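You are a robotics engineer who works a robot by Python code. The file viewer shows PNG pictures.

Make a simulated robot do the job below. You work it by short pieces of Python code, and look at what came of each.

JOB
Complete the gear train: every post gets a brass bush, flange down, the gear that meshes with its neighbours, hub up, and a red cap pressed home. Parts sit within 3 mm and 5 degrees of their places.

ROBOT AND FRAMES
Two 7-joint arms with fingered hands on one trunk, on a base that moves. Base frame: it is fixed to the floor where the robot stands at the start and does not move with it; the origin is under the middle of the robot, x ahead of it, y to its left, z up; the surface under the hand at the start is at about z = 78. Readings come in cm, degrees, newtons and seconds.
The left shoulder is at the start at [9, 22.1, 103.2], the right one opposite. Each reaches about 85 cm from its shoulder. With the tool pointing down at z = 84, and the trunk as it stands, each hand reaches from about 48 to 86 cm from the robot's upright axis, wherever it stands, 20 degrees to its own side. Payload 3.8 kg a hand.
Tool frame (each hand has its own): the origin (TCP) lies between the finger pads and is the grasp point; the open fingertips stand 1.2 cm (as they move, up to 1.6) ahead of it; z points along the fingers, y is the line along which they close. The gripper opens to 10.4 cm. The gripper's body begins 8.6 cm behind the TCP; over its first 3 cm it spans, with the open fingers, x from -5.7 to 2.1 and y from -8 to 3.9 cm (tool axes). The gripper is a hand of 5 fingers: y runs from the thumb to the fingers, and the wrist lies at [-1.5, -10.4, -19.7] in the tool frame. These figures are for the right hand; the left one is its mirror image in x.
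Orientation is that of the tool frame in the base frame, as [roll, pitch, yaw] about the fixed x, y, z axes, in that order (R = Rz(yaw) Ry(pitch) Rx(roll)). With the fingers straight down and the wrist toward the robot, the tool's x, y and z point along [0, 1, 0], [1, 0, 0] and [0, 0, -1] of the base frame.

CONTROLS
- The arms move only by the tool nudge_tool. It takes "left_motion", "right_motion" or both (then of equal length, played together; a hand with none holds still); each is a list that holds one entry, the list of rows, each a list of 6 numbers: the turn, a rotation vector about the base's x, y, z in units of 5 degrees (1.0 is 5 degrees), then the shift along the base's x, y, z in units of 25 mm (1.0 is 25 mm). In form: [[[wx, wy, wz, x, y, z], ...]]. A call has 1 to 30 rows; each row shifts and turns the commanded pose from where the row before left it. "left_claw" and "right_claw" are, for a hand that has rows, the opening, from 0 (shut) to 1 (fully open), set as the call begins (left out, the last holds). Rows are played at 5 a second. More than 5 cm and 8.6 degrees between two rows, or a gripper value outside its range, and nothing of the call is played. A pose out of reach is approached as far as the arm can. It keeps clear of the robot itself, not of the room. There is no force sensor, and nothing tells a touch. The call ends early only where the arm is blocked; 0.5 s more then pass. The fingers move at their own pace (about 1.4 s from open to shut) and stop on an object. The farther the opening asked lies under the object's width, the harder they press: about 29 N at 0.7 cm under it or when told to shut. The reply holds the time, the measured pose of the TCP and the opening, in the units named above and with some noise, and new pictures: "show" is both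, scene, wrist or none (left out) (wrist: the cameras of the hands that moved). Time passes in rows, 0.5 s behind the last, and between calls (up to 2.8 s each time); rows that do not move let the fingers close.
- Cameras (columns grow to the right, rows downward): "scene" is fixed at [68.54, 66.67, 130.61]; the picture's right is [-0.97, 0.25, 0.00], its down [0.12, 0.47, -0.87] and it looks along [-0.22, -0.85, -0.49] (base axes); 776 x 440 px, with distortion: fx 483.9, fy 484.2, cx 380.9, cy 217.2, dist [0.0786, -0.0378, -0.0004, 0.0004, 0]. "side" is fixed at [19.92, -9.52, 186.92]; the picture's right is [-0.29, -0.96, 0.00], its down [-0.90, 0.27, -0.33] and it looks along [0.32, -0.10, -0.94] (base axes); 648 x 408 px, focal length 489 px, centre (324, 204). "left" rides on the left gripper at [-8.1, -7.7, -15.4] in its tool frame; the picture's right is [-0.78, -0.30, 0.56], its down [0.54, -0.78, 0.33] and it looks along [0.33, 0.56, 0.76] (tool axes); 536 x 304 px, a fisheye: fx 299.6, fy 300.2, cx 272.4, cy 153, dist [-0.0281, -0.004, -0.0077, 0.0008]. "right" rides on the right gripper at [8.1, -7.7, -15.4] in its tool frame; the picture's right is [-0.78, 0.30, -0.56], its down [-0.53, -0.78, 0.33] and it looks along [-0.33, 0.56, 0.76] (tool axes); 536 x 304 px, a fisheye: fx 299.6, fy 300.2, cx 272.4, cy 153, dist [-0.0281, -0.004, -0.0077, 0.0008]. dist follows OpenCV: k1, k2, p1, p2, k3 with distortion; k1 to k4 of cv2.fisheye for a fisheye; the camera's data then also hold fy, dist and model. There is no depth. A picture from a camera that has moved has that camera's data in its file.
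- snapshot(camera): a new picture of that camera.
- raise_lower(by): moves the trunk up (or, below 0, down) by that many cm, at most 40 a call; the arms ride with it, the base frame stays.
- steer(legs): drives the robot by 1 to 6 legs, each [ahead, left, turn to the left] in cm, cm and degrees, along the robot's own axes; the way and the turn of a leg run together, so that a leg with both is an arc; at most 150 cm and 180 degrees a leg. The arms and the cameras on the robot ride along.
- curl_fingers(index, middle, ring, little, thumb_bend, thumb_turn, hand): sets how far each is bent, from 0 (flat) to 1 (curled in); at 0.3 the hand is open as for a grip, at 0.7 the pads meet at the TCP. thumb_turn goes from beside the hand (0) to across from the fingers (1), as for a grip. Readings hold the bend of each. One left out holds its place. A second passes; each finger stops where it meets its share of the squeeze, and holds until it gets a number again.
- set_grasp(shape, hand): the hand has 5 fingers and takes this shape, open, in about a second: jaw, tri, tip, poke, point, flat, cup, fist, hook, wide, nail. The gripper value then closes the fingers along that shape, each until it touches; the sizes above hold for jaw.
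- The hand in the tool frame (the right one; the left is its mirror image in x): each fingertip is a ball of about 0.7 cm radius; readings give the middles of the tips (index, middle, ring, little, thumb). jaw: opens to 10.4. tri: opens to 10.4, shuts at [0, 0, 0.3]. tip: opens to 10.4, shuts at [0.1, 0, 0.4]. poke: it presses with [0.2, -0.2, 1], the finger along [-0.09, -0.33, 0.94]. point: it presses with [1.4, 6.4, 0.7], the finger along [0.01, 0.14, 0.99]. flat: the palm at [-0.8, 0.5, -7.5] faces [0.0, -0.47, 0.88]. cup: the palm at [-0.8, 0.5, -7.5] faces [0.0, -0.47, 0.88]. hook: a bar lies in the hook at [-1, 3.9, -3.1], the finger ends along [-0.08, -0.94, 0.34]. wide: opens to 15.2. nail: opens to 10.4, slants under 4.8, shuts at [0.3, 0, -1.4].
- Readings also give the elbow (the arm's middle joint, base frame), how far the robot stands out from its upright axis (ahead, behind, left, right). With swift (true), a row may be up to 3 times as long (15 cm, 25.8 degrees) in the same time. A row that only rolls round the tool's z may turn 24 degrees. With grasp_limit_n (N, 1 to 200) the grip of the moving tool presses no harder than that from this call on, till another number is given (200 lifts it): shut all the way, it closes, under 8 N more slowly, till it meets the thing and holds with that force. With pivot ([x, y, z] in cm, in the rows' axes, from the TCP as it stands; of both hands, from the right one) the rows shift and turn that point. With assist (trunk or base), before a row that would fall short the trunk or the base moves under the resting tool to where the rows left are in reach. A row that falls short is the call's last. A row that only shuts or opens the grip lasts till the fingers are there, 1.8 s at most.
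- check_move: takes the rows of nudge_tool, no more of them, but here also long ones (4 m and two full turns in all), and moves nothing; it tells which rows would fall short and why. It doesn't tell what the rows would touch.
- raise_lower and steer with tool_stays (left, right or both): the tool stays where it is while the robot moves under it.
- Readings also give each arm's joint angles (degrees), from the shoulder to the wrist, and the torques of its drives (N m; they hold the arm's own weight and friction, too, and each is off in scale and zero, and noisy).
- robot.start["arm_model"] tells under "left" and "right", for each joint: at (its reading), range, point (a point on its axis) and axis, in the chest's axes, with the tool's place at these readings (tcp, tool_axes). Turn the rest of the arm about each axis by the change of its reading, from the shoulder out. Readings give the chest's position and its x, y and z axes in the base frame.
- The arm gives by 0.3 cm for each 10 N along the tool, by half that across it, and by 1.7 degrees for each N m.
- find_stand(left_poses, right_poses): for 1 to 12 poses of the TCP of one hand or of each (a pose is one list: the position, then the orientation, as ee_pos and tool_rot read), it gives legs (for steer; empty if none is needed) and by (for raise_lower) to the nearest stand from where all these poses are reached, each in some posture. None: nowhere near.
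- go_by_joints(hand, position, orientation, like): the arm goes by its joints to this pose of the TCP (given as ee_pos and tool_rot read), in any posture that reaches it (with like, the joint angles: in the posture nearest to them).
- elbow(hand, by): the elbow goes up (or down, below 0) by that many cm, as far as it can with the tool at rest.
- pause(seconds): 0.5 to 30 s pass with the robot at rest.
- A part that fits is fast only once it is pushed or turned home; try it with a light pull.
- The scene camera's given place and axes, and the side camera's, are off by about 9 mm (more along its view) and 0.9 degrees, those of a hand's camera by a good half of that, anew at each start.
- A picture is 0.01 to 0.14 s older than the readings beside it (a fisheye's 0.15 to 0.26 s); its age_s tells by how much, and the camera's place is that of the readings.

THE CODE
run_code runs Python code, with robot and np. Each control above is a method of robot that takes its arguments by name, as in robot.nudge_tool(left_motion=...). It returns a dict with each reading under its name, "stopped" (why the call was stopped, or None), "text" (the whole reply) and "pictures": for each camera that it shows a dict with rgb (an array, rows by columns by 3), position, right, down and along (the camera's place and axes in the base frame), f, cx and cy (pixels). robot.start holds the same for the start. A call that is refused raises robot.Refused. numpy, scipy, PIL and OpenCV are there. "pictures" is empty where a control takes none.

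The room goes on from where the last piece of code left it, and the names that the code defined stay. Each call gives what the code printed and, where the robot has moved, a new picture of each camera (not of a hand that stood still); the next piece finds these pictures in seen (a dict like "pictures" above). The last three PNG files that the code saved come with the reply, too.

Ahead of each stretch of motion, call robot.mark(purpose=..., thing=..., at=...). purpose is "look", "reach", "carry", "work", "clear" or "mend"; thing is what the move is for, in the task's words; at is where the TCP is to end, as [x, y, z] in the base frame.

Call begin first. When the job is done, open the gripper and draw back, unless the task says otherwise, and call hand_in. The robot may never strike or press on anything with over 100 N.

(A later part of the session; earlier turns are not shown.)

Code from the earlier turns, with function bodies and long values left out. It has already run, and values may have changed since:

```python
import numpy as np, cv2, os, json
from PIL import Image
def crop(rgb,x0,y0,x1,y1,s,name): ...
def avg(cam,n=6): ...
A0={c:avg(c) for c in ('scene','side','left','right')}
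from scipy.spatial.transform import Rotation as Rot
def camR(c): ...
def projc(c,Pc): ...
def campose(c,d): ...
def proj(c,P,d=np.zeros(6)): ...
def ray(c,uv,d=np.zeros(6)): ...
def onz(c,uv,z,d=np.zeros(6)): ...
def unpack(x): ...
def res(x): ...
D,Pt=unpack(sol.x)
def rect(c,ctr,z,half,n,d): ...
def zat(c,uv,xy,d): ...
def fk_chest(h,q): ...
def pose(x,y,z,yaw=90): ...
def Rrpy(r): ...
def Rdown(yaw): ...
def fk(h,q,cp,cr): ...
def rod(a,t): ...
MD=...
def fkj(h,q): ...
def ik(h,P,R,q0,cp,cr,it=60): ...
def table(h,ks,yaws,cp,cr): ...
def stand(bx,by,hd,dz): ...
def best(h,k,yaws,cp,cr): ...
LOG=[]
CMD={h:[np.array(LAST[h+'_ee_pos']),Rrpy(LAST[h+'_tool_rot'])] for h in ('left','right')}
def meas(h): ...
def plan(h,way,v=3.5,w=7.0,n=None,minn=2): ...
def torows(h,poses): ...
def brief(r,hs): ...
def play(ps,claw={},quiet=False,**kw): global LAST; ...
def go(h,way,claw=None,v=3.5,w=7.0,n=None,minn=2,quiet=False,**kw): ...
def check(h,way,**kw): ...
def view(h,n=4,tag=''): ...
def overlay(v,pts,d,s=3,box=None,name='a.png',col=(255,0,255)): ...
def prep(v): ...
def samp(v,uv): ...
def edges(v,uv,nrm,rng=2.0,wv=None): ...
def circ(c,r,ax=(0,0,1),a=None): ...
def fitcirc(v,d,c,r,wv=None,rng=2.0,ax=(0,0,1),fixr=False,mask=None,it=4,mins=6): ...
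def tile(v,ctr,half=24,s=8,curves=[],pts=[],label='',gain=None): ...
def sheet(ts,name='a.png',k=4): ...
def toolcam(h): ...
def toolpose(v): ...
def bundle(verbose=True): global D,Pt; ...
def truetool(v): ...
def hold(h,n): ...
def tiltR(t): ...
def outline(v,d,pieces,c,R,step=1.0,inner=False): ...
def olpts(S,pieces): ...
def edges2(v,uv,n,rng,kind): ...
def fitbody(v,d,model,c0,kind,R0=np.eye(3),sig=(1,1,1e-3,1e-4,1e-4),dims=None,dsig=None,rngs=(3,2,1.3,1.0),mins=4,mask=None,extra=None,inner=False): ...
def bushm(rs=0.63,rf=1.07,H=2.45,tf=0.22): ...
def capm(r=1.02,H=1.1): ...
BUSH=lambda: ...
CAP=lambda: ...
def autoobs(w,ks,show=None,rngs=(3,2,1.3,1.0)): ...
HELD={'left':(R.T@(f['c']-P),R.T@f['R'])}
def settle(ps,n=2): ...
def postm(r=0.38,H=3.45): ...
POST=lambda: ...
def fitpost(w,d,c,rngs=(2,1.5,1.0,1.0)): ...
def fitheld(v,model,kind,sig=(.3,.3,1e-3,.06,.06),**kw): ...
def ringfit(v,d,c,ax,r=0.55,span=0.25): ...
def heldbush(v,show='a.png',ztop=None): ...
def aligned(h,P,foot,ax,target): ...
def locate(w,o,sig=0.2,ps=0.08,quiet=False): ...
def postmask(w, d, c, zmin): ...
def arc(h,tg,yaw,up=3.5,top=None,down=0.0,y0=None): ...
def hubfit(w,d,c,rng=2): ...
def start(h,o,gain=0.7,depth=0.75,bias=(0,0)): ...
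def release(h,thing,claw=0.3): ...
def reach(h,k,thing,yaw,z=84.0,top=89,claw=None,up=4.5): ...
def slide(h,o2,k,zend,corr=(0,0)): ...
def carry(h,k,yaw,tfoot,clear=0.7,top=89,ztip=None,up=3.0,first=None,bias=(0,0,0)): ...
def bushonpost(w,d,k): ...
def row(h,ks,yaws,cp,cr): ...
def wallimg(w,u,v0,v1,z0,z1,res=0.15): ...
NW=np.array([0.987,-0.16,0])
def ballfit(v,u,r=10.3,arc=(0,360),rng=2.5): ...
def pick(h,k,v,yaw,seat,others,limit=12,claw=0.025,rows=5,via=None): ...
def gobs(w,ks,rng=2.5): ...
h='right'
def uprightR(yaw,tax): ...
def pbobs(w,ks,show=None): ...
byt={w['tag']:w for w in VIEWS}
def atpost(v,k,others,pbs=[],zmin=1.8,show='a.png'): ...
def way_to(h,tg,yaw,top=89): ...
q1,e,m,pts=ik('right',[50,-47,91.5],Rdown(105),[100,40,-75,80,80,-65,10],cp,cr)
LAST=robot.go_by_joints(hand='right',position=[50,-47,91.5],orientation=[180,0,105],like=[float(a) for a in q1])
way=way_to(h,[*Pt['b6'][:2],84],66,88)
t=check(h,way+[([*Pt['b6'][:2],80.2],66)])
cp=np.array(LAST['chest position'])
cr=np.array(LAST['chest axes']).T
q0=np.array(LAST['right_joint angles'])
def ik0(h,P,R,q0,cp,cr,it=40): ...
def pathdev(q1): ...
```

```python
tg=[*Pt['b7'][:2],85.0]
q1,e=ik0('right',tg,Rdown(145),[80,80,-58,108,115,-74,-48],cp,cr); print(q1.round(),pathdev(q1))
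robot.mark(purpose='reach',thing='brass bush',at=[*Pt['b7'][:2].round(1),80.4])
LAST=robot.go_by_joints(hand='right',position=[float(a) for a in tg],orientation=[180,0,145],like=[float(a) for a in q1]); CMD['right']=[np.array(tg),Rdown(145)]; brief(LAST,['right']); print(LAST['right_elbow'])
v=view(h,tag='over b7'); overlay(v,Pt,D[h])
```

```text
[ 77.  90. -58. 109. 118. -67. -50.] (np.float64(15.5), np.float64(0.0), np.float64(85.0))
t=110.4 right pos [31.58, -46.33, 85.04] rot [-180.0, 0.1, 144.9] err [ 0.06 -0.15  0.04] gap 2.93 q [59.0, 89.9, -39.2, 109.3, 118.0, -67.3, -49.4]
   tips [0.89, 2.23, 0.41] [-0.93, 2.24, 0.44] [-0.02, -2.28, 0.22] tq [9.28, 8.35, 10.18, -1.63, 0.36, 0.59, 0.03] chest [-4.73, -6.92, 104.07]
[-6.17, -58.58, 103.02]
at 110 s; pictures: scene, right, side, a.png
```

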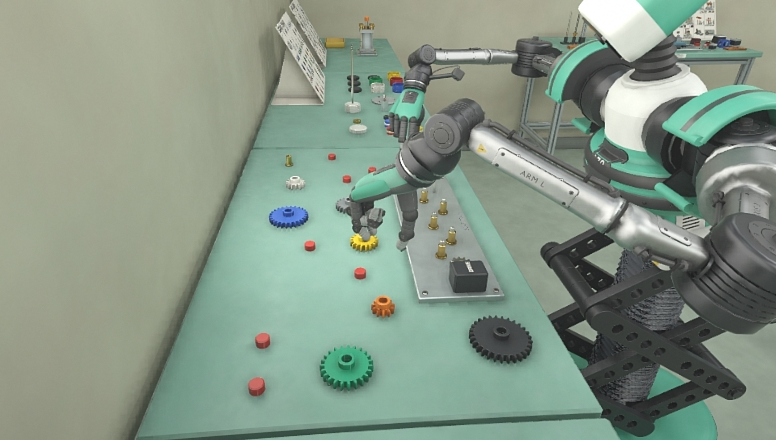

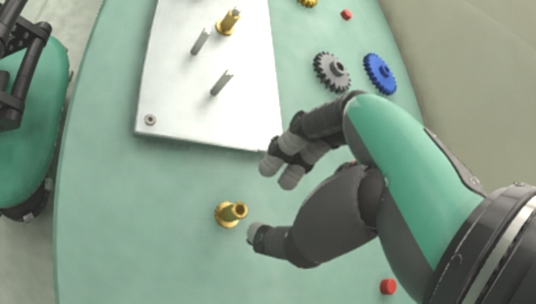

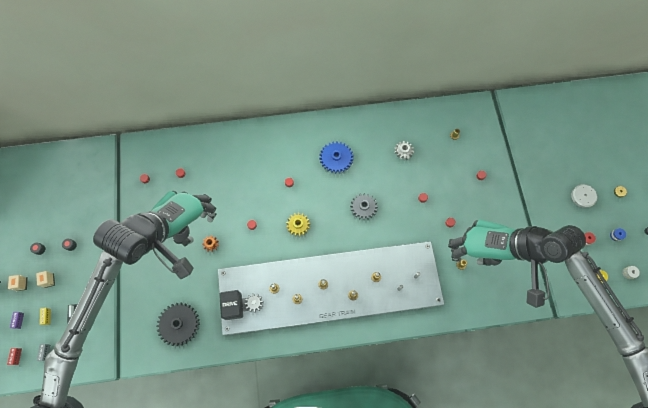

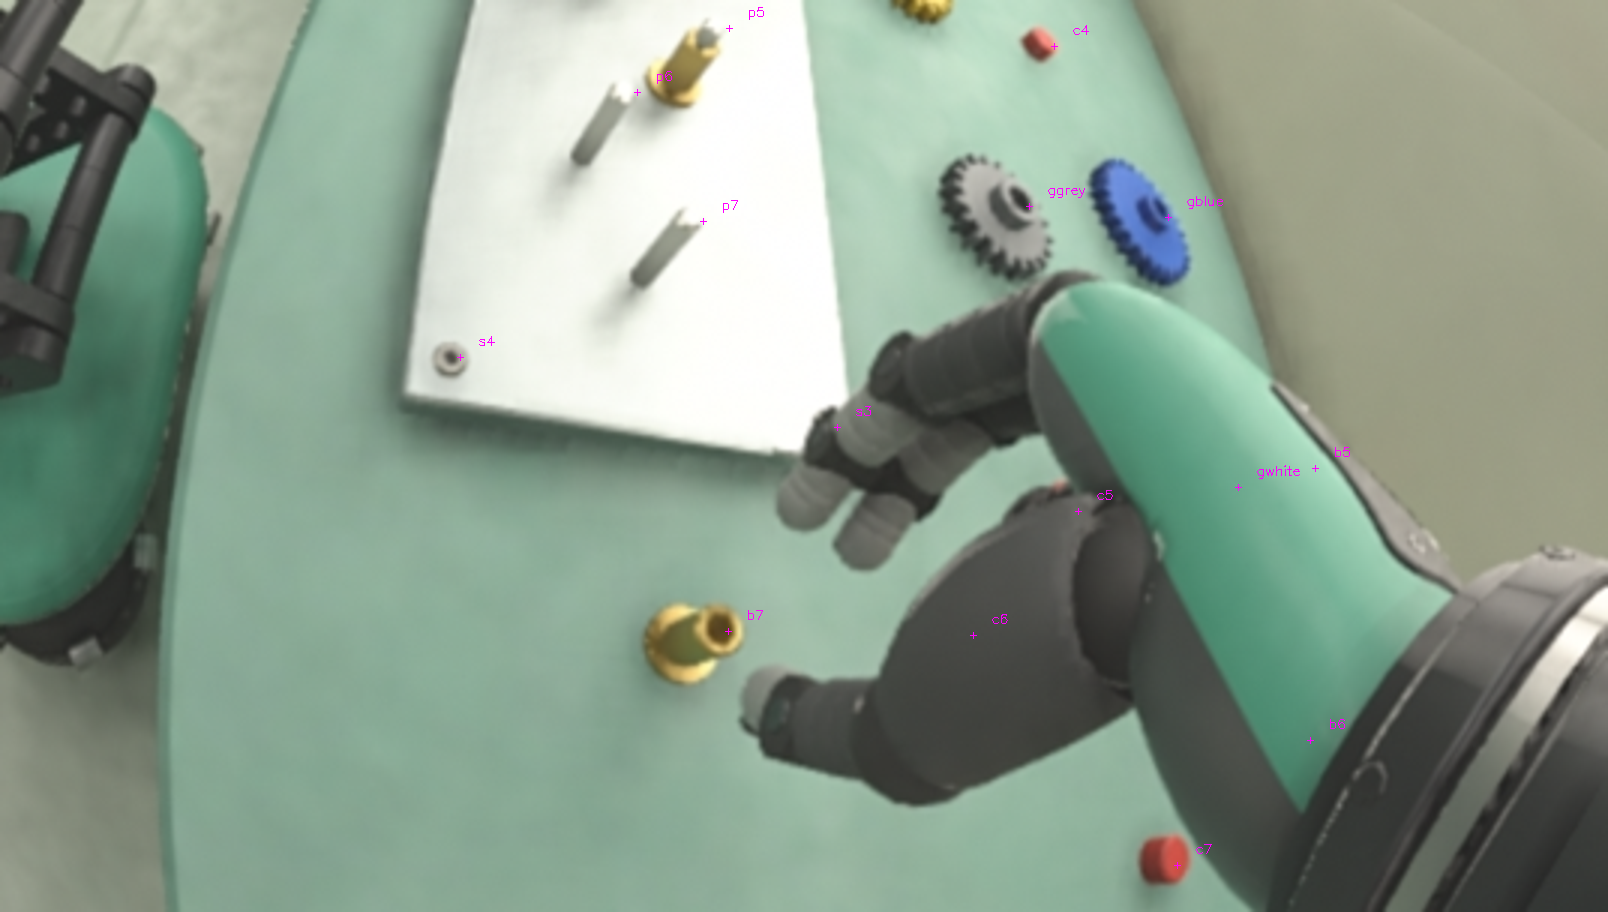

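```python
v['d']=D[h]; v['obs']={'b7':proj(v,Pt['b7'],D[h])}
def autoobs(w,ks,show=None,rngs=(4,3,2,1.3,1.0)):
    d=w.get('d',D[w['hand']]); o={}; ts=[]
    for k in ks:
        if k[0]=='b': f=fitbody(w,d,BUSH,Pt[k],'brass',rngs=rngs)
        elif k[0]=='c': f=fitbody(w,d,CAP,Pt[k],'red',rngs=rngs)
        elif k[0]=='g': f=fitcirc(w,d,Pt[k],0.73,wv=(.5,.6,.5),rng=min(3,rngs[0]))
        elif k[0]=='p': f=fitpost(w,d,Pt[k],rngs=rngs[-4:])
        if f['n']>15: o[k]=f['uv']
        if show: print(k,f['uv'],f['n'],round(f['rms'],2)); ts.append(tile(w,f['curve'].mean(0),half=28,s=7,curves=[f['curve'],f['e']],label=k))
    if show: sheet(ts,show)
    return o
SEATB=np.array([0.0,0.07,-0.45])
v=pick('right','b7',v,145,SEATB,['p7','p6','c7'],limit=10,claw=0.03); o=heldbush(v,'a.png'); print(v['dn'],v['obs'].keys())
```

```text
view shift [ 0.05 -0.06  0.04] [-0.    0.03  0.02] {'b7': [0.0, -0.0], 'p7': [0.1, 0.2], 'p6': [-0.0, -0.2]}
seat error [ 0.09 -0.26 -0.13]
t=113.4 right pos [31.34, -46.35, 80.41] rot [-179.9, 0.1, 144.8] err [-0.07 -0.   -0.07] gap 0.95 q [54.7, 90.2, -42.6, 109.3, 117.5, -60.8, -53.3]
   tips [0.9, 1.16, 0.35] [-0.95, 1.15, 0.3] [-0.01, -0.89, 0.13] tq [9.25, 9.34, 10.17, -1.18, 0.43, 0.54, 0.0] chest [-4.74, -6.92, 104.07]
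held [-0.02  0.11 -0.35]
top [ 31.66 -45.95  80.78] foot [ 31.6  -46.11  78.2 ] lean deg [1.39 3.63] in tool [-0.    0.37 -0.35] [-0.05  0.2   2.22] 48 0.09
[ 0.04 -0.01 -0.03  0.    0.    0.  ] dict_keys(['p7', 'p6'])
at 113 s; pictures: scene, right, side, a.png
```

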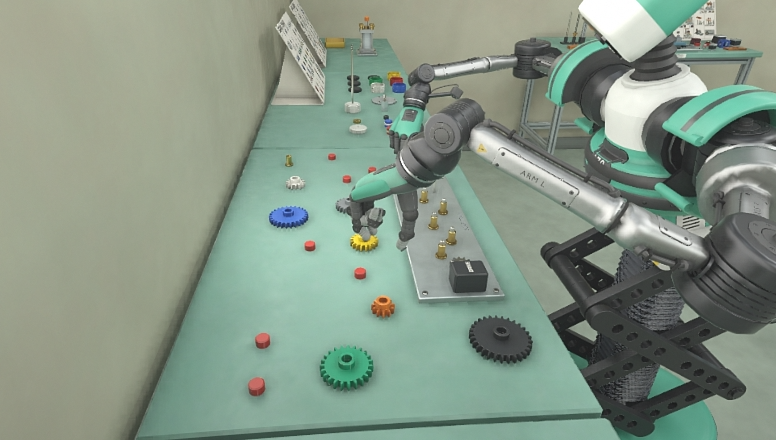

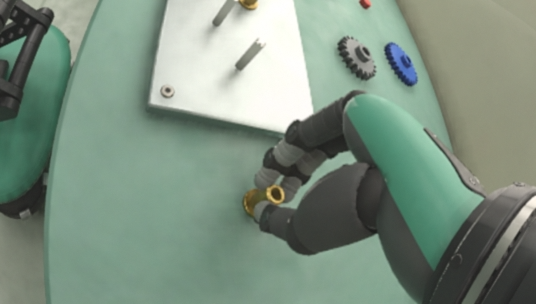

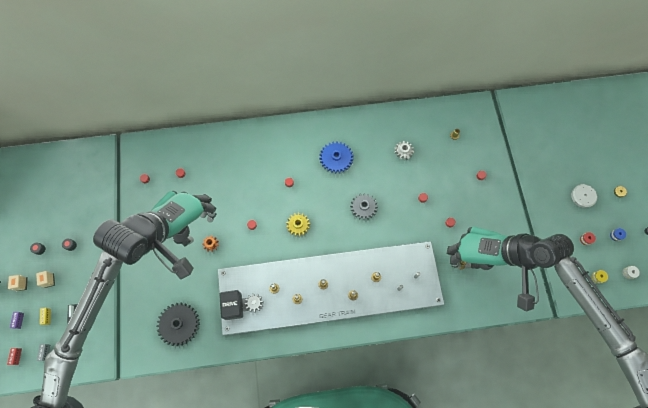

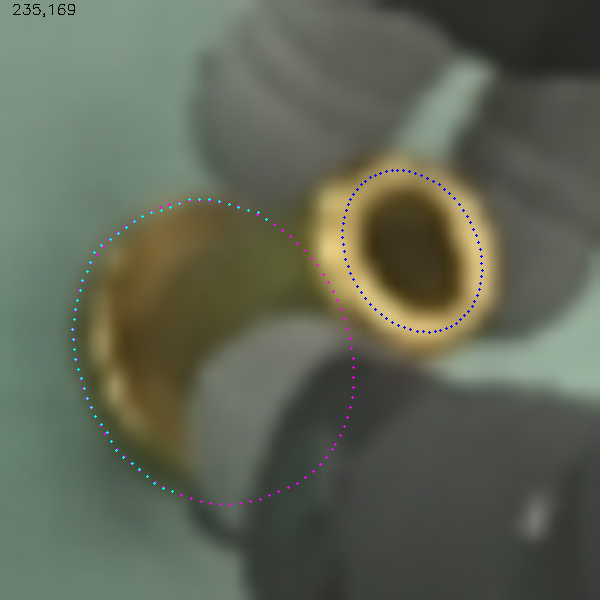

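```python
def sethold(h,o):
    lift=1.1*np.linalg.norm(o['ax'][:2])*0.8
    HELD[h]=(o['ttop']-[0,0,lift],o['R'].T@Rot.align_vectors([o['ax']],[[0,0,1]])[0].as_matrix()); return o['tfoot']-[0,0,lift]
def carryb(h,k,yaw,o,tfoot,gain=0.7,top=88,up=2.5,bias=(0,0,0)):
    tax=(o['ttop']-o['tfoot'])/2.58; tax[:2]*=gain; Rt=uprightR(yaw,tax)
    tg=Pt[k]+[0,0,0.7]-Rt@tfoot+bias
    way=arc(h,tg,yaw,up=up,top=top,down=1.0); way[-1]=(way[-1][0],Rt); way[-2]=(way[-2][0],Rt)
    way=[(CMD[h][0]+[0,0,0.6],None)]+way
    return play({h:settle(plan(h,way,v=3.0))})
tf=sethold(h,o)
robot.mark(purpose='carry',thing='brass bush',at=[*Pt['p6'][:2].round(1),81.5])
r=carryb(h,'p6',160,o,tf,top=87.5,up=3.5)
v=view(h,tag='b7 over p6'); o=atpost(v,'p6',[],['p2','p3','p4'])
```

```text
t=116.3 right pos [30.49, -30.89, 85.54] rot [177.3, -0.4, 159.8] err [ 0.21  0.14 -0.1 ] gap 0.34 q [62.9, 73.6, -38.8, 122.9, 108.4, -70.9, -36.6]
   tips [0.8, 0.84, 0.43] [-0.92, 0.91, 0.4] [0.04, -0.9, 0.33] tq [10.13, 6.17, 9.13, -0.73, 0.36, 0.71, -0.03] chest [-4.62, -6.79, 103.9]
view shift [ 0.04  0.1  -0.05] [-0.03  0.01  0.03] {'p2': [-0.0, 0.1], 'p3': [0.2, 0.2], 'p4': [-0.2, -0.1], 'p6': [0.0, -0.2]}
top [ 30.95 -30.44  86.05] foot [ 30.96 -30.49  83.47] lean deg [-0.1   1.28] in tool [-0.3   0.62 -0.4 ] [-0.34  0.45  2.17] 0 9
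post [ 30.4  -30.75  82.79] seen [ 30.4  -30.77  82.79] offset [-0.56 -0.27 -0.68]
at 116 s; pictures: scene, right, side, a.png
```

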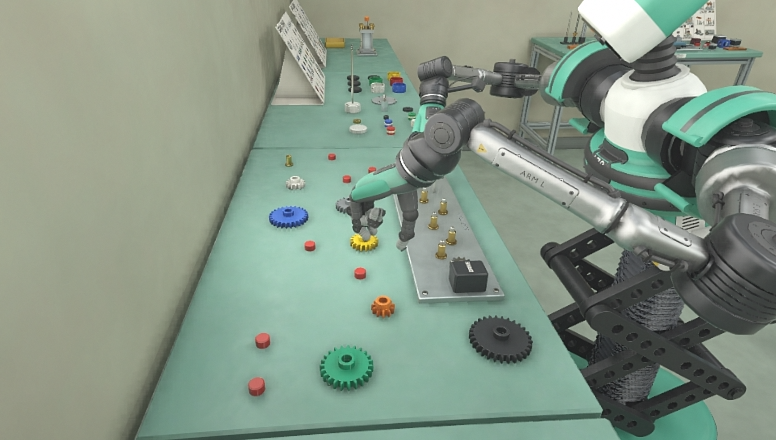

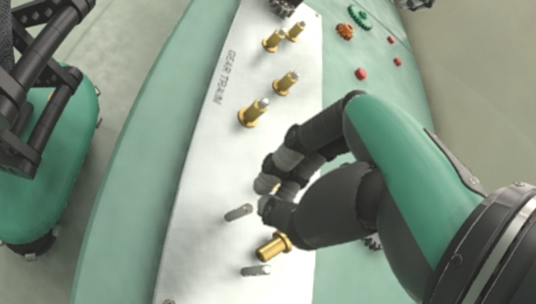

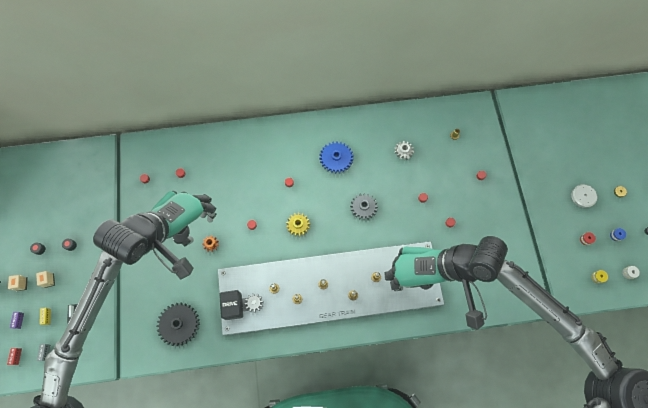

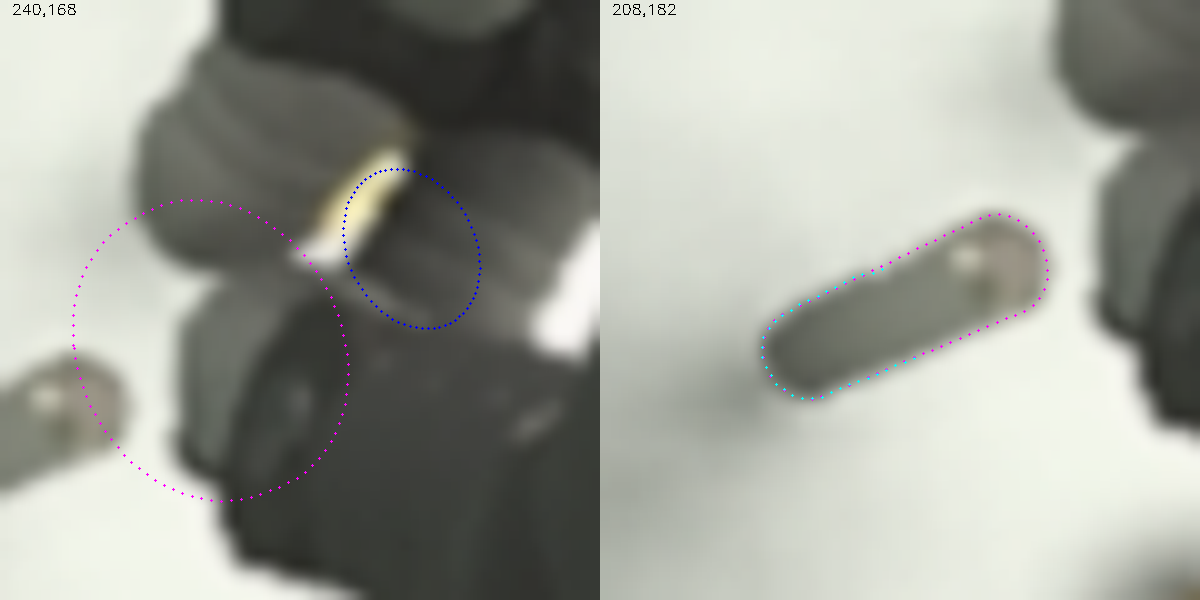

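```python
v=view(h,tag='b7 lying'); locate(v,{**autoobs(v,['p6','p7']),**pbobs(v,['p2','p3','p4'])},sig=0.3)
sd=avg('side',3); sc=avg('scene',3)
crop(v['rgb'],200,170,330,304,8,'a.png'); crop(sd['rgb'],350,225,470,315,8,'b.png'); crop(sc['rgb'],380,140,480,220,10,'c.png')
print(v['position'])
for l,c in LOG[-4:]: print(l['time'],l['right_finger_gap'],l['right_bend'],l['right_fingertips'])
```

```text
view shift [ 0.05  0.11 -0.08] [-0.01  0.01  0.03] {'p6': [-0.1, -0.0], 'p7': [0.0, -0.1], 'p2': [-0.0, 0.0], 'p3': [0.2, 0.2], 'p4': [-0.1, -0.1]}
[ 20.03 -36.12 100.76]
99.9 2.93 [0.58, 0.58, 0.95, 0.96, 0.59, 1.0] [[0.89, 2.23, 0.41], [-0.93, 2.24, 0.44], [-2.52, -0.74, -5.58], [-3.67, -0.8, -6.21], [-0.02, -2.28, 0.22]]
111.9 2.93 [0.58, 0.58, 0.95, 0.96, 0.59, 1.0] [[0.89, 2.23, 0.41], [-0.93, 2.24, 0.44], [-2.52, -0.74, -5.58], [-3.67, -0.8, -6.21], [-0.02, -2.28, 0.22]]
113.4 0.95 [0.67, 0.67, 0.98, 0.99, 0.67, 1.0] [[0.9, 1.16, 0.35], [-0.95, 1.15, 0.3], [-2.46, -0.69, -5.89], [-3.6, -0.82, -6.63], [-0.01, -0.89, 0.13]]
116.3 0.34 [0.69, 0.69, 0.95, 0.96, 0.69, 1.0] [[0.8, 0.84, 0.43], [-0.92, 0.91, 0.4], [-2.53, -0.7, -5.47], [-3.55, -0.83, -6.26], [0.04, -0.9, 0.33]]
at 116 s; pictures: a.png, b.png, c.png
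```

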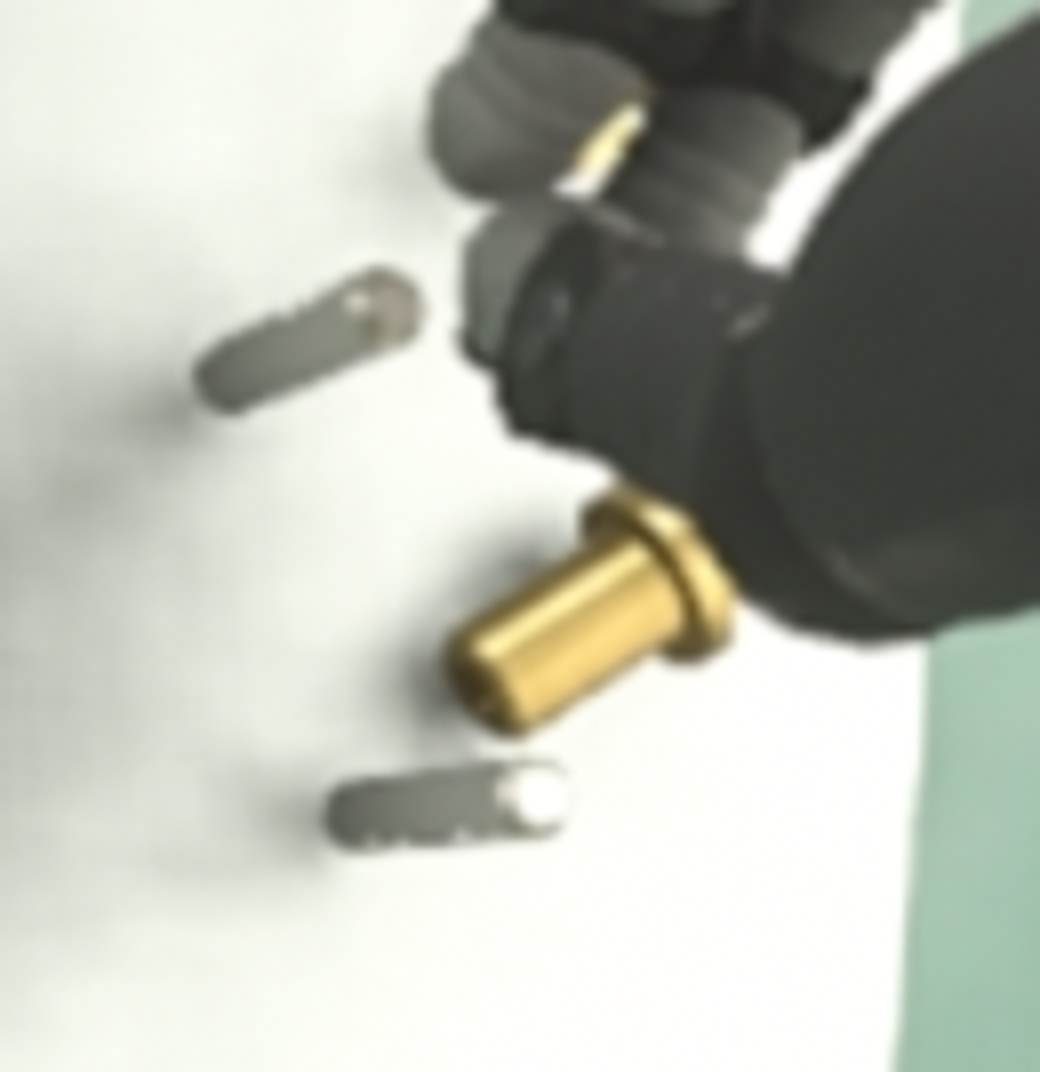

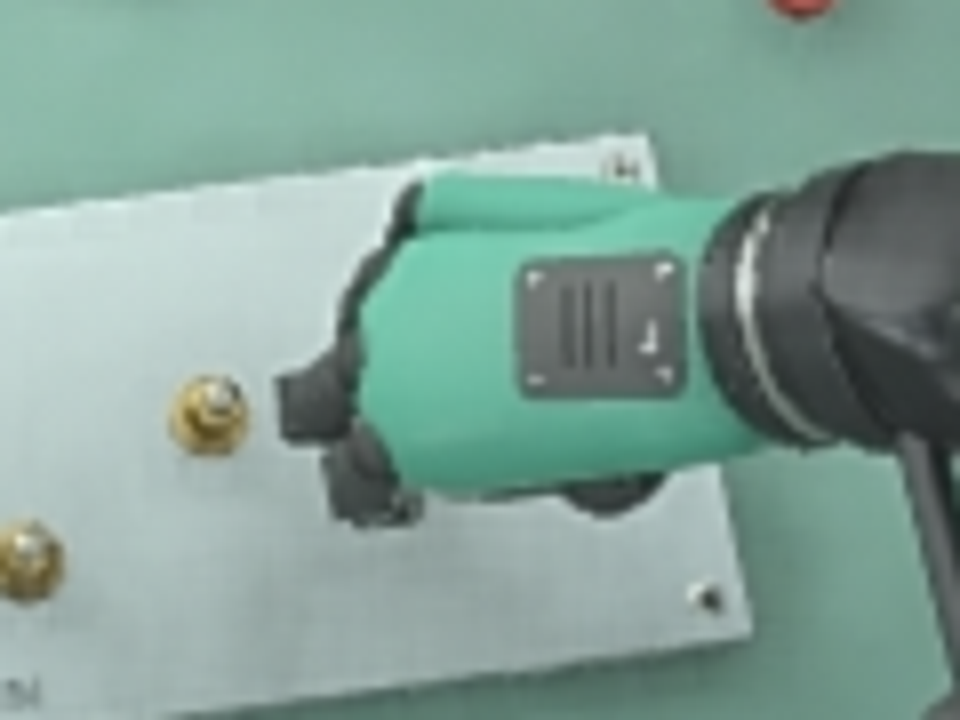

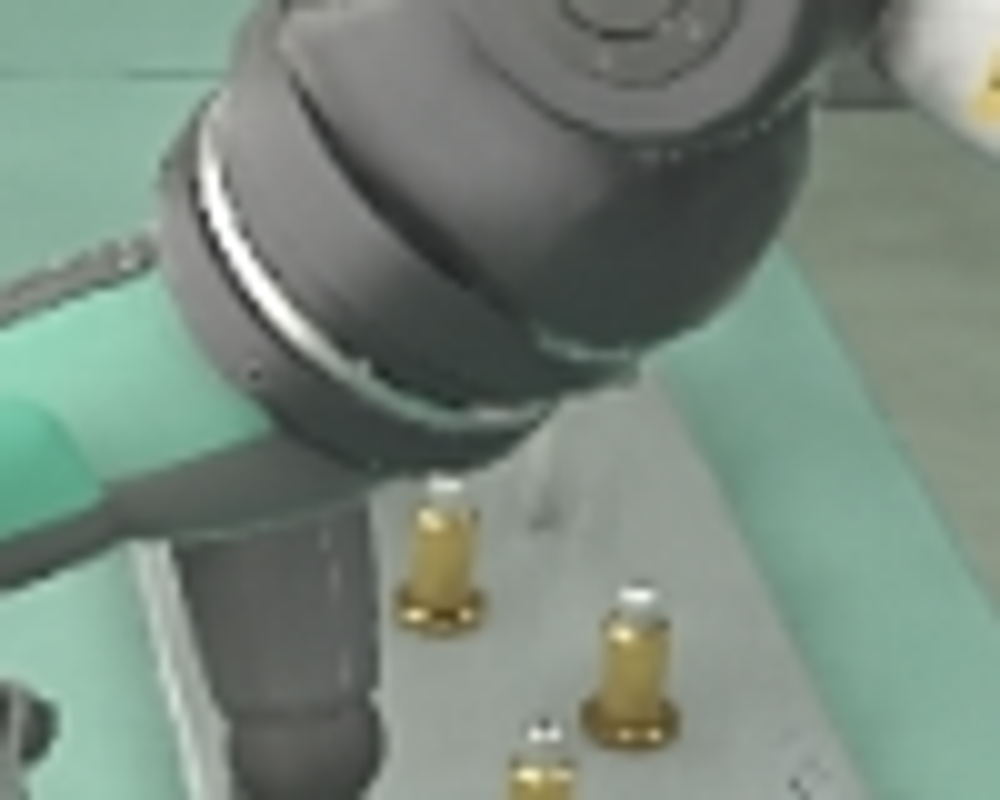

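```python
for l,c in LOG:
    for hh in ('left','right'):
        if l[hh+'_finger_gap']<1.5: 
            f=np.array(l[hh+'_fingertips']); print(l['time'],hh,l[hh+'_finger_gap'],l[hh+'_bend'],'ring z',f[2,2],f[3,2],'y',f[0,1],f[1,1],f[4,1],'z',f[0,2],f[1,2],f[4,2])
ZPL=Pt['p6'][2]-3.45
a=onz(v,(200+485/8-.5,170+690/8-.5),ZPL+0.68,v['d']); b=onz(v,(200+680/8-.5,170+567/8-.5),ZPL+1.09,v['d']); print(a,b,np.linalg.norm(a-b))
ax=(a-b)/np.linalg.norm(a-b); e1=np.cross([0,0,1],ax); e1/=np.linalg.norm(e1); R0=np.c_[e1,np.cross(ax,e1),ax]
f=fitbody(v,v['d'],BUSH,a,'brass',R0=R0,sig=(.5,.01,.5,.01,.2)); print(f['c'],f['R'][:,2],f['n'],f['rms'],Pt['p7'],Pt['p6'],Pt['p5'])
LY=f; sheet([tile(v,f['curve'].mean(0),half=30,s=10,curves=[f['curve'],f['e']])])
```

```text
7.5 left 0.61 [0.69, 0.68, 0.99, 1.0, 0.68, 1.0] ring z -6.19 -6.68 y 0.9 1.04 -1.07 z 0.29 0.3 0.2
11.0 left 0.61 [0.68, 0.68, 1.0, 1.0, 0.68, 1.0] ring z -6.58 -7.02 y 0.92 0.95 -1.05 z 0.35 0.38 0.29
12.7 left 0.6 [0.68, 0.68, 1.0, 1.0, 0.68, 1.0] ring z -6.58 -7.02 y 0.89 0.95 -1.05 z 0.45 0.38 0.29
14.2 left 0.52 [0.68, 0.69, 1.0, 1.0, 0.68, 1.0] ring z -6.58 -7.02 y 0.89 1.08 -1.08 z 0.45 0.29 0.29
15.9 left 0.52 [0.69, 0.69, 1.0, 1.0, 0.68, 1.0] ring z -6.58 -7.02 y 0.89 1.08 -1.08 z 0.45 0.29 0.29
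23.8 left 0.5 [0.68, 0.67, 0.97, 0.98, 0.67, 1.0] ring z -5.85 -6.43 y 0.9 1.0 -1.12 z 0.44 0.4 0.33
27.0 left 0.43 [0.69, 0.68, 1.0, 1.0, 0.68, 1.0] ring z -6.52 -7.02 y 0.8 1.0 -1.12 z 0.42 0.44 0.33
28.8 left 0.42 [0.69, 0.68, 1.0, 1.0, 0.68, 1.0] ring z -6.52 -7.02 y 0.8 1.0 -1.12 z 0.42 0.44 0.33
30.9 left 0.51 [0.7, 0.68, 1.0, 1.0, 0.68, 1.0] ring z -6.52 -7.02 y 0.7 1.0 -1.12 z 0.33 0.44 0.33
39.9 left 0.66 [0.67, 0.68, 0.99, 1.0, 0.67, 1.0] ring z -6.2 -6.69 y 0.95 1.05 -1.05 z 0.39 0.47 0.38
43.6 left 0.55 [0.67, 0.68, 1.0, 1.0, 0.68, 1.0] ring z -6.42 -6.92 y 1.01 0.99 -1.05 z 0.35 0.39 0.38
45.3 left 0.56 [0.67, 0.68, 1.0, 1.0, 0.68, 1.0] ring z -6.42 -6.92 y 1.01 0.99 -1.05 z 0.35 0.39 0.38
46.9 left 0.58 [0.67, 0.68, 1.0, 1.0, 0.68, 1.0] ring z -6.42 -6.92 y 1.01 0.99 -1.05 z 0.35 0.39 0.38
55.9 left 0.51 [0.66, 0.68, 0.97, 0.98, 0.67, 1.0] ring z -5.84 -6.53 y 1.09 0.94 -1.12 z 0.39 0.46 0.34
60.3 left 0.0 [0.7, 0.71, 1.0, 1.0, 0.7, 1.0] ring z -6.52 -7.09 y 0.35 0.36 -0.34 z 0.38 0.37 0.19
66.0 left 0.8 [0.66, 0.68, 0.96, 0.97, 0.67, 1.0] ring z -5.64 -6.28 y 1.17 1.05 -0.84 z 0.46 0.37 0.13
67.3 left 0.74 [0.66, 0.68, 1.0, 1.0, 0.68, 1.0] ring z -6.54 -7.0 y 1.17 1.05 -0.96 z 0.46 0.37 0.31
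70.4 left 0.55 [0.65, 0.69, 1.0, 1.0, 0.68, 1.0] ring z -6.65 -7.0 y 1.31 0.72 -0.96 z 0.41 0.34 0.31
72.1 left 0.62 [0.66, 0.69, 1.0, 1.0, 0.68, 1.0] ring z -6.65 -7.0 y 1.23 0.72 -0.88 z 0.52 0.34 0.3
74.0 left 0.52 [0.67, 0.69, 1.0, 1.0, 0.69, 1.0] ring z -6.65 -7.0 y 1.15 0.91 -0.88 z 0.37 0.37 0.3
83.9 right 0.88 [0.68, 0.7, 0.97, 0.98, 0.65, 1.0] ring z -5.75 -6.52 y 0.89 0.78 -1.25 z 0.43 0.32 0.24
86.5 right 0.85 [0.69, 0.7, 1.0, 1.0, 0.66, 1.0] ring z -6.46 -7.12 y 0.93 0.72 -1.25 z 0.41 0.27 0.24
91.9 right 0.79 [0.69, 0.7, 1.0, 1.0, 0.66, 1.0] ring z -6.46 -7.12 y 0.91 0.74 -1.22 z 0.39 0.38 0.28
92.9 right 0.8 [0.69, 0.7, 1.0, 1.0, 0.66, 1.0] ring z -6.46 -7.12 y 0.91 0.74 -1.19 z 0.39 0.38 0.16
94.7 right 0.73 [0.69, 0.7, 1.0, 1.0, 0.66, 1.0] ring z -6.46 -7.12 y 0.99 0.79 -1.19 z 0.46 0.37 0.16
96.3 right 0.73 [0.68, 0.7, 1.0, 1.0, 0.66, 1.0] ring z -6.46 -7.12 y 0.99 0.79 -1.19 z 0.46 0.37 0.16
113.4 right 0.95 [0.67, 0.67, 0.98, 0.99, 0.67, 1.0] ring z -5.89 -6.63 y 1.16 1.15 -0.89 z 0.35 0.3 0.13
116.3 right 0.34 [0.69, 0.69, 0.95, 0.96, 0.69, 1.0] ring z -5.47 -6.26 y 0.84 0.91 -0.9 z 0.43 0.4 0.33
[ 33.06 -33.88  80.02] [ 35.29 -32.48  80.43] 2.676494935295523
[ 32.98 -33.91  80.01] [-0.83 -0.54 -0.15] 90 0.12012241266951895 [ 31.9  -35.2   82.79] [ 30.4  -30.75  82.79] [ 34.33 -26.76  82.79]
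at 116 s; pictures: a.png
```

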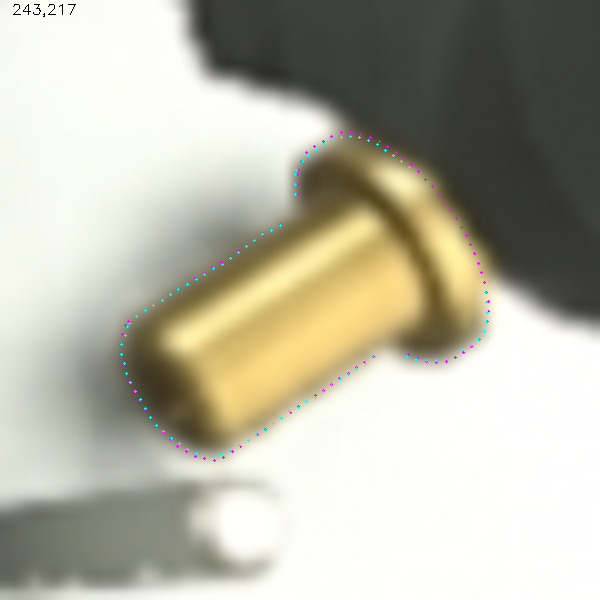

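```python
robot.mark(purpose='mend',thing='brass bush',at=[33.8,-33.4,80.2])
LAST=robot.set_grasp(shape='tip',hand='right'); print(LAST['right_fingertips'],LAST['right_bend'],LAST['right_finger_gap'])
cp=np.array(LAST['chest position']); cr=np.array(LAST['chest axes']).T; q0=np.array(LAST['right_joint angles'])
a=LY['R'][:,2]; ah=np.r_[a[:2]/np.linalg.norm(a[:2]),0]; yaw=np.degrees(np.arctan2(ah[1],ah[0]))%360; print(yaw)
def Rlean(yaw,th): return Rdown(yaw)@Rot.from_rotvec([0,-np.radians(th),0]).as_matrix()   # th>0: body leans to tool +x
print(-Rlean(yaw,45)[:,2],ah)
pin=LY['c']-1.0*a
for th in (35,45,52):
    q,e=ik0('right',pin,Rlean(yaw,th),q0,cp,cr); print(th,q.round(),round(e,2),fk('right',q,cp,cr)[2][[3,5]].round().tolist())
for y2 in (60,90,120,150):
    q,e=ik0('right',Pt['p7']+[0,0,1],Rlean(y2,-52),q0,cp,cr); print('place',y2,q.round(),round(e,2),fk('right',q,cp,cr)[2][[3,5]].round().tolist())
w=view('right',2,'tip shape'); Image.fromarray(w['rgb']).resize((1608,912),Image.BICUBIC).save('a.png')
```

```text
[[0.24, 5.77, 0.4], [-0.9, -0.43, -4.63], [-2.53, -0.7, -5.47], [-3.55, -0.83, -6.26], [-0.07, -5.94, 0.18]] [0.31, 0.92, 0.95, 0.96, 0.31, 0.98] 10.14
213.19415514471575
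[-0.59 -0.39  0.71] [-0.84 -0.55  0.  ]
35 [  51.   71.  -36.  110.  120.  -75. -118.] 0.0 [[-0.0, -57.0, 95.0], [31.0, -48.0, 97.0]]
45 [  44.   77.  -34.  113.  129.  -64. -132.] 0.0 [[-3.0, -58.0, 97.0], [29.0, -49.0, 95.0]]
52 [  40.   81.  -35.  114.  138.  -58. -144.] 0.0 [[-4.0, -58.0, 98.0], [27.0, -50.0, 93.0]]
place 60 [ 27. 119. -40. 143. 147.  16.  13.] 0.0 [[-9.0, -55.0, 115.0], [15.0, -44.0, 95.0]]
place 90 [ 44. 100. -47. 123. 154. -27. -14.] 0.0 [[-9.0, -58.0, 107.0], [21.0, -52.0, 95.0]]
place 120 [ 52.  75. -41. 100. 137. -68. -15.] 0.0 [[-2.0, -58.0, 97.0], [31.0, -55.0, 95.0]]
place 150 [  69.   54.  -47.   79.  128. -101.  -25.] 0.0 [[8.0, -54.0, 93.0], [41.0, -52.0, 95.0]]
at 117 s; pictures: scene, right, side, a.png
```

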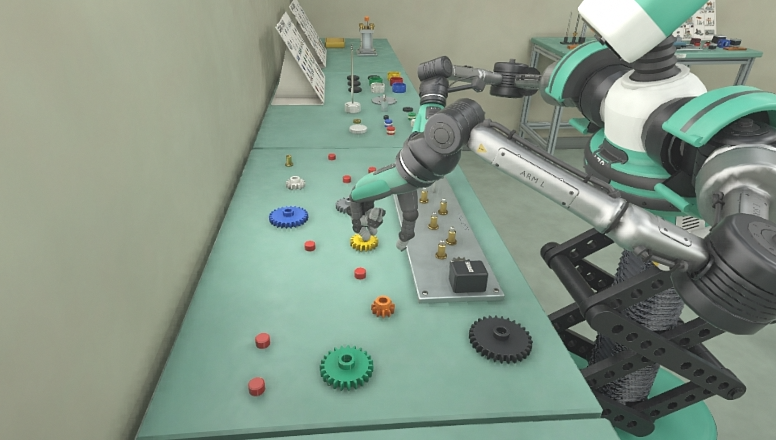

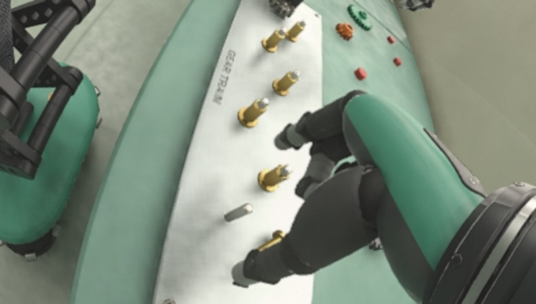

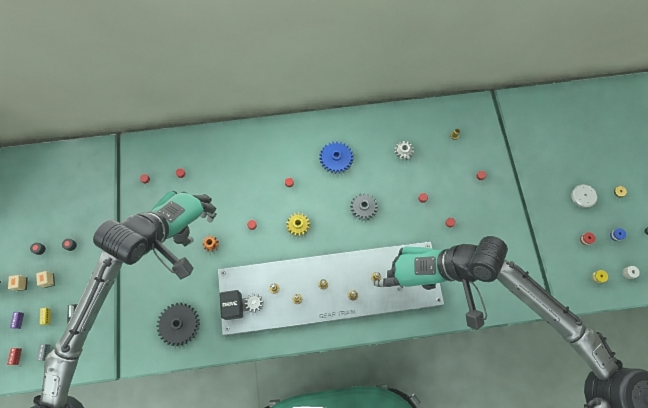

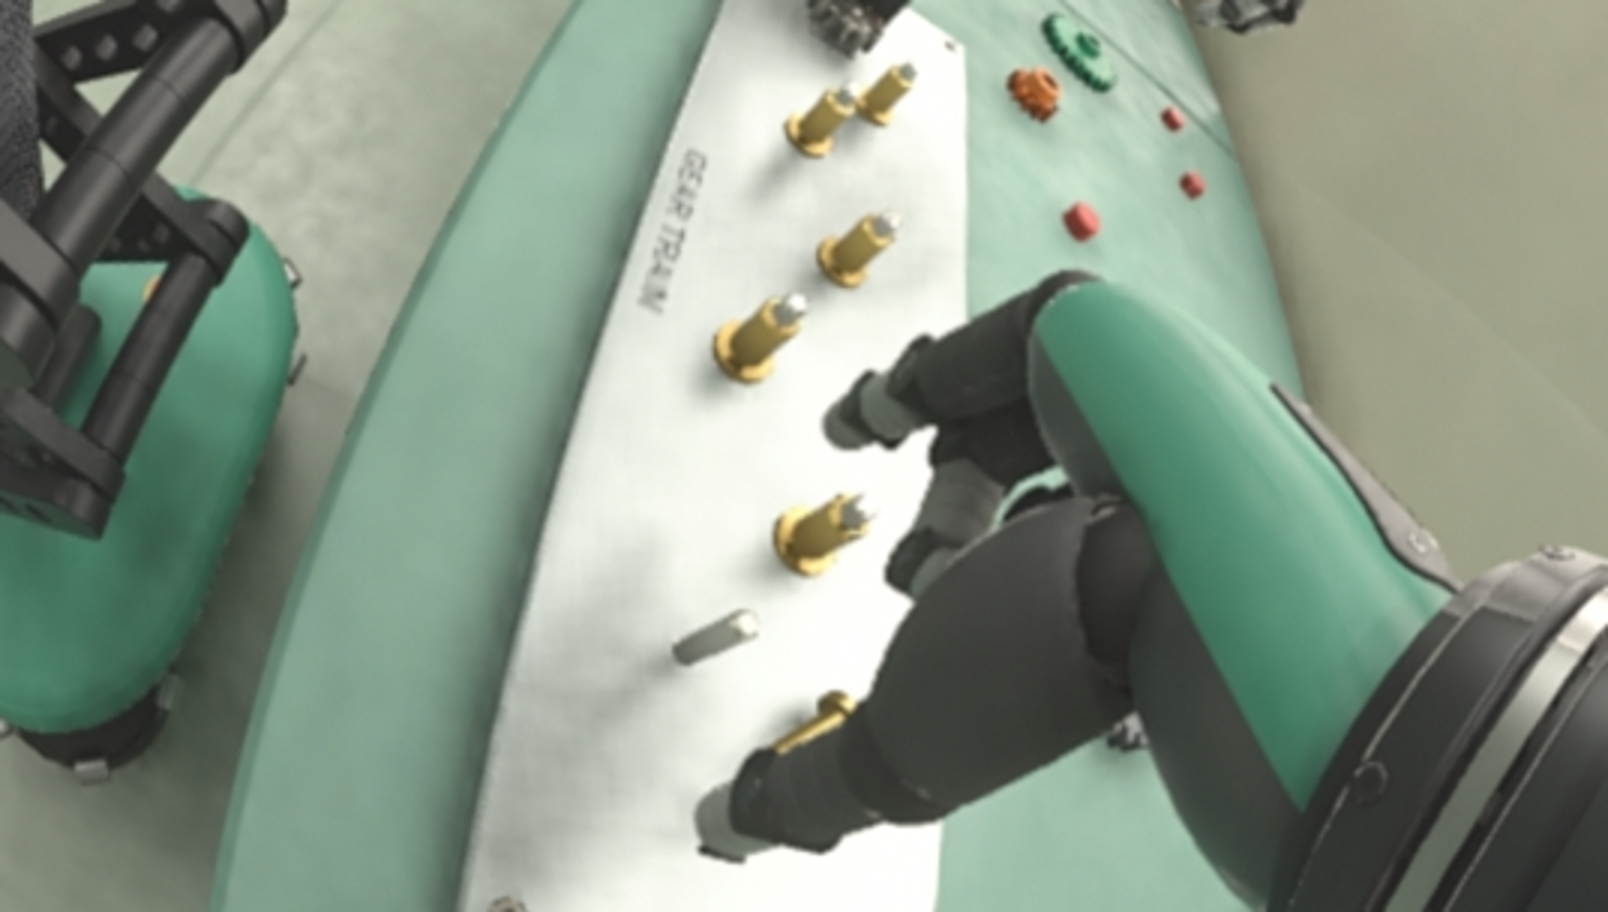

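```python
tc=toolcam('right')
for nm,u,x in (('midDIP',(912,565),-0.15),('midPIP',(955,455),-0.15)):
    p,dv=ray(tc,np.array(u)/3-.5,D['right']); print(nm,p+dv*(x-p[0])/dv[0])
w=byt['over b5']
for nm,u,x in (('idxDIP',(820,450),1.6),('idxPIP',(886,376),1.8),('idxDIP',(822,452),0.9),('idxPIP',(898,385),0.9),('thIP',(790,712),0.0),('thMCP',(900,735),0.0)):
    p,dv=ray(tc,np.array(u)/3-.5,D['right']); print(nm,x,p+dv*(x-p[0])/dv[0])
def caps(yt):
    return dict(i1=((0.15,yt,0.4),(0.35,yt+1.0,-1.2),0.8),i2=((0.35,yt+1.0,-1.2),(0.6,3.9+0.4*(yt-2.2),-3.6),0.9),i3=((0.6,3.9+0.4*(yt-2.2),-3.6),(1,2.9,-8.3),1.0),
      t1=((0,-yt,0.25),(0,-yt-0.7,-1.4),0.85),t2=((0,-yt-0.7,-1.4),(0,-3.6-0.3*(yt-2.2),-4.8),1.05),t3=((0,-3.6,-4.8),(0,-3.2,-8.5),1.5),
      m1=((-0.9,-0.43,-4.63),(-0.9,0.7,-3.0),0.85),m2=((-0.9,0.7,-3.0),(-0.9,3.2,-3.3),0.9),r2=((-2.6,0.6,-3.7),(-2.7,2.8,-3.6),0.9),l2=((-3.9,0.4,-4.6),(-4.4,2.2,-4.3),0.85),l3=((-4.4,2.2,-4.3),(-4.8,1.2,-8.2),1.0))
def clear(P,R,yt,posts):
    out={}
    for n,(a_,b_,r_) in caps(yt).items():
        X=P+(np.linspace(0,1,12)[:,None]*(np.array(b_)-a_)+a_)@R.T
        for k in posts:
            d=np.hypot(np.maximum(np.linalg.norm(X[:,:2]-Pt[k][:2],axis=1)-0.38,0),np.maximum(X[:,2]-Pt[k][2],0))-r_
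            if k not in out or d.min()<out[k][0]: out[k]=(round(float(d.min()),2),n)
    return out
for back in (0.9,1.3):
  for th in (20,28,35,42,50):
    R=Rlean(yaw,th); P=LY['c']-back*a-R@[0.05,0,0.33]
    print(back,th,clear(P-0.1*R[:,1],R,1.8,['p6','p7']),clear(P,R,1.25,['p6','p7']))
```

```text
midDIP [-0.15  0.09 -3.13]
midPIP [-0.15  2.59 -3.6 ]
idxDIP 1.6 [ 1.6   2.64 -1.09]
idxPIP 1.8 [ 1.8   3.42 -3.37]
idxDIP 0.9 [0.9  3.7  0.36]
idxPIP 0.9 [ 0.9   4.44 -2.28]
thIP 0.0 [ 0.   -2.77 -0.55]
thMCP 0.0 [ 0.   -3.68 -4.43]
0.9 20 {'p6': (-0.5, 'i2'), 'p7': (1.37, 'm2')} {'p6': (-0.3, 'i2'), 'p7': (1.0, 't2')}
0.9 28 {'p6': (-0.36, 'i2'), 'p7': (0.92, 'm1')} {'p6': (-0.18, 'i2'), 'p7': (0.8, 't2')}
0.9 35 {'p6': (-0.21, 'i2'), 'p7': (0.54, 'm1')} {'p6': (0.01, 'i2'), 'p7': (0.58, 'm1')}
0.9 42 {'p6': (-0.11, 'i2'), 'p7': (0.18, 'm1')} {'p6': (-0.01, 'm2'), 'p7': (0.23, 'm1')}
0.9 50 {'p6': (-0.03, 'i2'), 'p7': (-0.18, 'm1')} {'p6': (0.03, 'm2'), 'p7': (-0.12, 'm1')}
1.3 20 {'p6': (-0.47, 'i2'), 'p7': (1.69, 't2')} {'p6': (-0.29, 'i2'), 'p7': (1.3, 't2')}
1.3 28 {'p6': (-0.55, 'i2'), 'p7': (1.25, 'm1')} {'p6': (-0.36, 'i2'), 'p7': (1.06, 't2')}
1.3 35 {'p6': (-0.41, 'i2'), 'p7': (0.82, 'm1')} {'p6': (-0.24, 'i2'), 'p7': (0.86, 'm1')}
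1.3 42 {'p6': (-0.29, 'i2'), 'p7': (0.41, 'm1')} {'p6': (-0.07, 'i2'), 'p7': (0.45, 'm1')}
1.3 50 {'p6': (-0.2, 'i2'), 'p7': (-0.04, 'm1')} {'p6': (-0.14, 'm2'), 'p7': (0.01, 'm1')}
at 117 s; pictures: none, as the robot has not moved
```

```python
u=byt['b5 held']; P,R=truetool(u)
def tri2(c1,u1,d1,c2,u2,d2):
    p1,v1=ray(c1,u1,d1); p2,v2=ray(c2,u2,d2); t=np.linalg.lstsq(np.c_[v1,-v2],p2-p1,rcond=None)[0]; A=p1+t[0]*v1; B=p2+t[1]*v2; return (A+B)/2,np.linalg.norm(A-B)
crop(u['rgb'],240,80,380,240,6,'a.png')
for nm,uh,us in (('PIP',(297,134),(205,472)),('DIP',(274,164),(222,578))):
    X,e=tri2(u,uh,u['d'],A0['scene'],np.array(us)/10+[220,120]-.5,D['scene']); print(nm,R.T@(X-P),round(e,2))
def caps(yt):
    return dict(i1=((0.15,yt,0.4),(0.35,yt+1.15,-1.0),0.78),i2=((0.35,yt+1.15,-1.0),(0.6,3.9+0.5*(yt-2.2),-3.2),0.88),i3=((0.6,3.9+0.5*(yt-2.2),-3.2),(1,2.9,-8.3),1.0),
      t1=((0,-yt,0.25),(0,-yt-0.7,-1.2),0.85),t2=((0,-yt-0.7,-1.2),(0,-3.6-0.3*(yt-2.2),-4.6),1.05),t3=((0,-3.6,-4.8),(0,-3.2,-8.5),1.5),
      m1=((-0.9,-0.43,-4.63),(-0.9,0.5,-3.0),0.82),m2=((-0.9,0.5,-3.0),(-0.9,2.9,-3.4),0.88),r2=((-2.6,0.6,-3.7),(-2.7,2.8,-3.6),0.9),l2=((-3.9,0.4,-4.6),(-4.4,2.2,-4.3),0.85),l3=((-4.4,2.2,-4.3),(-4.8,1.2,-8.2),1.0))
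res_=[]
for back in (0.8,1.0,1.2):
  for th in (30,35,40,45):
    for dy in (-10,0,8,15,22):
      for ro in (0,5):
        R=Rot.from_rotvec(np.radians(ro)*ah*(-1)).as_matrix()@Rlean(yaw+dy,th); P=LY['c']-back*a-R@[0.05,0,0.33]
        c1=clear(P-0.15*R[:,1],R,1.75,['p6','p7']); c2=clear(P,R,1.25,['p6','p7'])
        res_.append((min(c1['p6'][0],c1['p7'][0],c2['p6'][0],c2['p7'][0]),back,th,dy,ro,R[2,1].round(2),c1))
for x in sorted(res_,key=lambda x:-x[0])[:8]: print(x)
for x in sorted([x for x in res_ if x[3] in (0,8)],key=lambda x:-x[0])[:6]: print(x)
```

```text
PIP [ 1.5   2.6  -3.53] 0.31
DIP [ 1.1   1.87 -0.91] 0.03
(0.71, 1.2, 30, 22, 5, np.float64(0.08), {'p6': (0.71, 'i2'), 'p7': (0.76, 'm2')})
(0.65, 1.0, 30, 22, 0, np.float64(0.0), {'p6': (0.65, 'i2'), 'p7': (0.67, 'm2')})
(0.61, 1.2, 30, 22, 0, np.float64(0.0), {'p6': (0.61, 'i2'), 'p7': (0.84, 'm2')})
(0.58, 1.0, 30, 22, 5, np.float64(0.08), {'p6': (0.74, 'i2'), 'p7': (0.58, 'm2')})
(0.54, 1.2, 35, 22, 0, np.float64(0.0), {'p6': (0.66, 'i2'), 'p7': (0.54, 'm2')})
(0.49, 0.8, 30, 22, 0, np.float64(0.0), {'p6': (0.71, 'i2'), 'p7': (0.5, 'm2')})
(0.48, 1.0, 30, 15, 5, np.float64(0.08), {'p6': (0.48, 'i2'), 'p7': (0.64, 'm2')})
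(0.48, 1.2, 35, 15, 5, np.float64(0.08), {'p6': (0.48, 'i2'), 'p7': (0.53, 'm2')})
(0.26, 0.8, 30, 8, 5, np.float64(0.09), {'p6': (0.26, 'i2'), 'p7': (0.5, 'm2')})
(0.24, 1.0, 35, 8, 5, np.float64(0.09), {'p6': (0.24, 'i2'), 'p7': (0.39, 'm2')})
(0.23, 1.2, 40, 8, 5, np.float64(0.09), {'p6': (0.23, 'i2'), 'p7': (0.28, 'm2')})
(0.22, 0.8, 35, 8, 5, np.float64(0.09), {'p6': (0.29, 'i2'), 'p7': (0.22, 'm2')})
(0.2, 1.0, 30, 8, 5, np.float64(0.09), {'p6': (0.2, 'i2'), 'p7': (0.69, 'm2')})
(0.19, 1.2, 35, 8, 5, np.float64(0.09), {'p6': (0.19, 'i2'), 'p7': (0.58, 'm2')})
at 117 s; pictures: a.png
```

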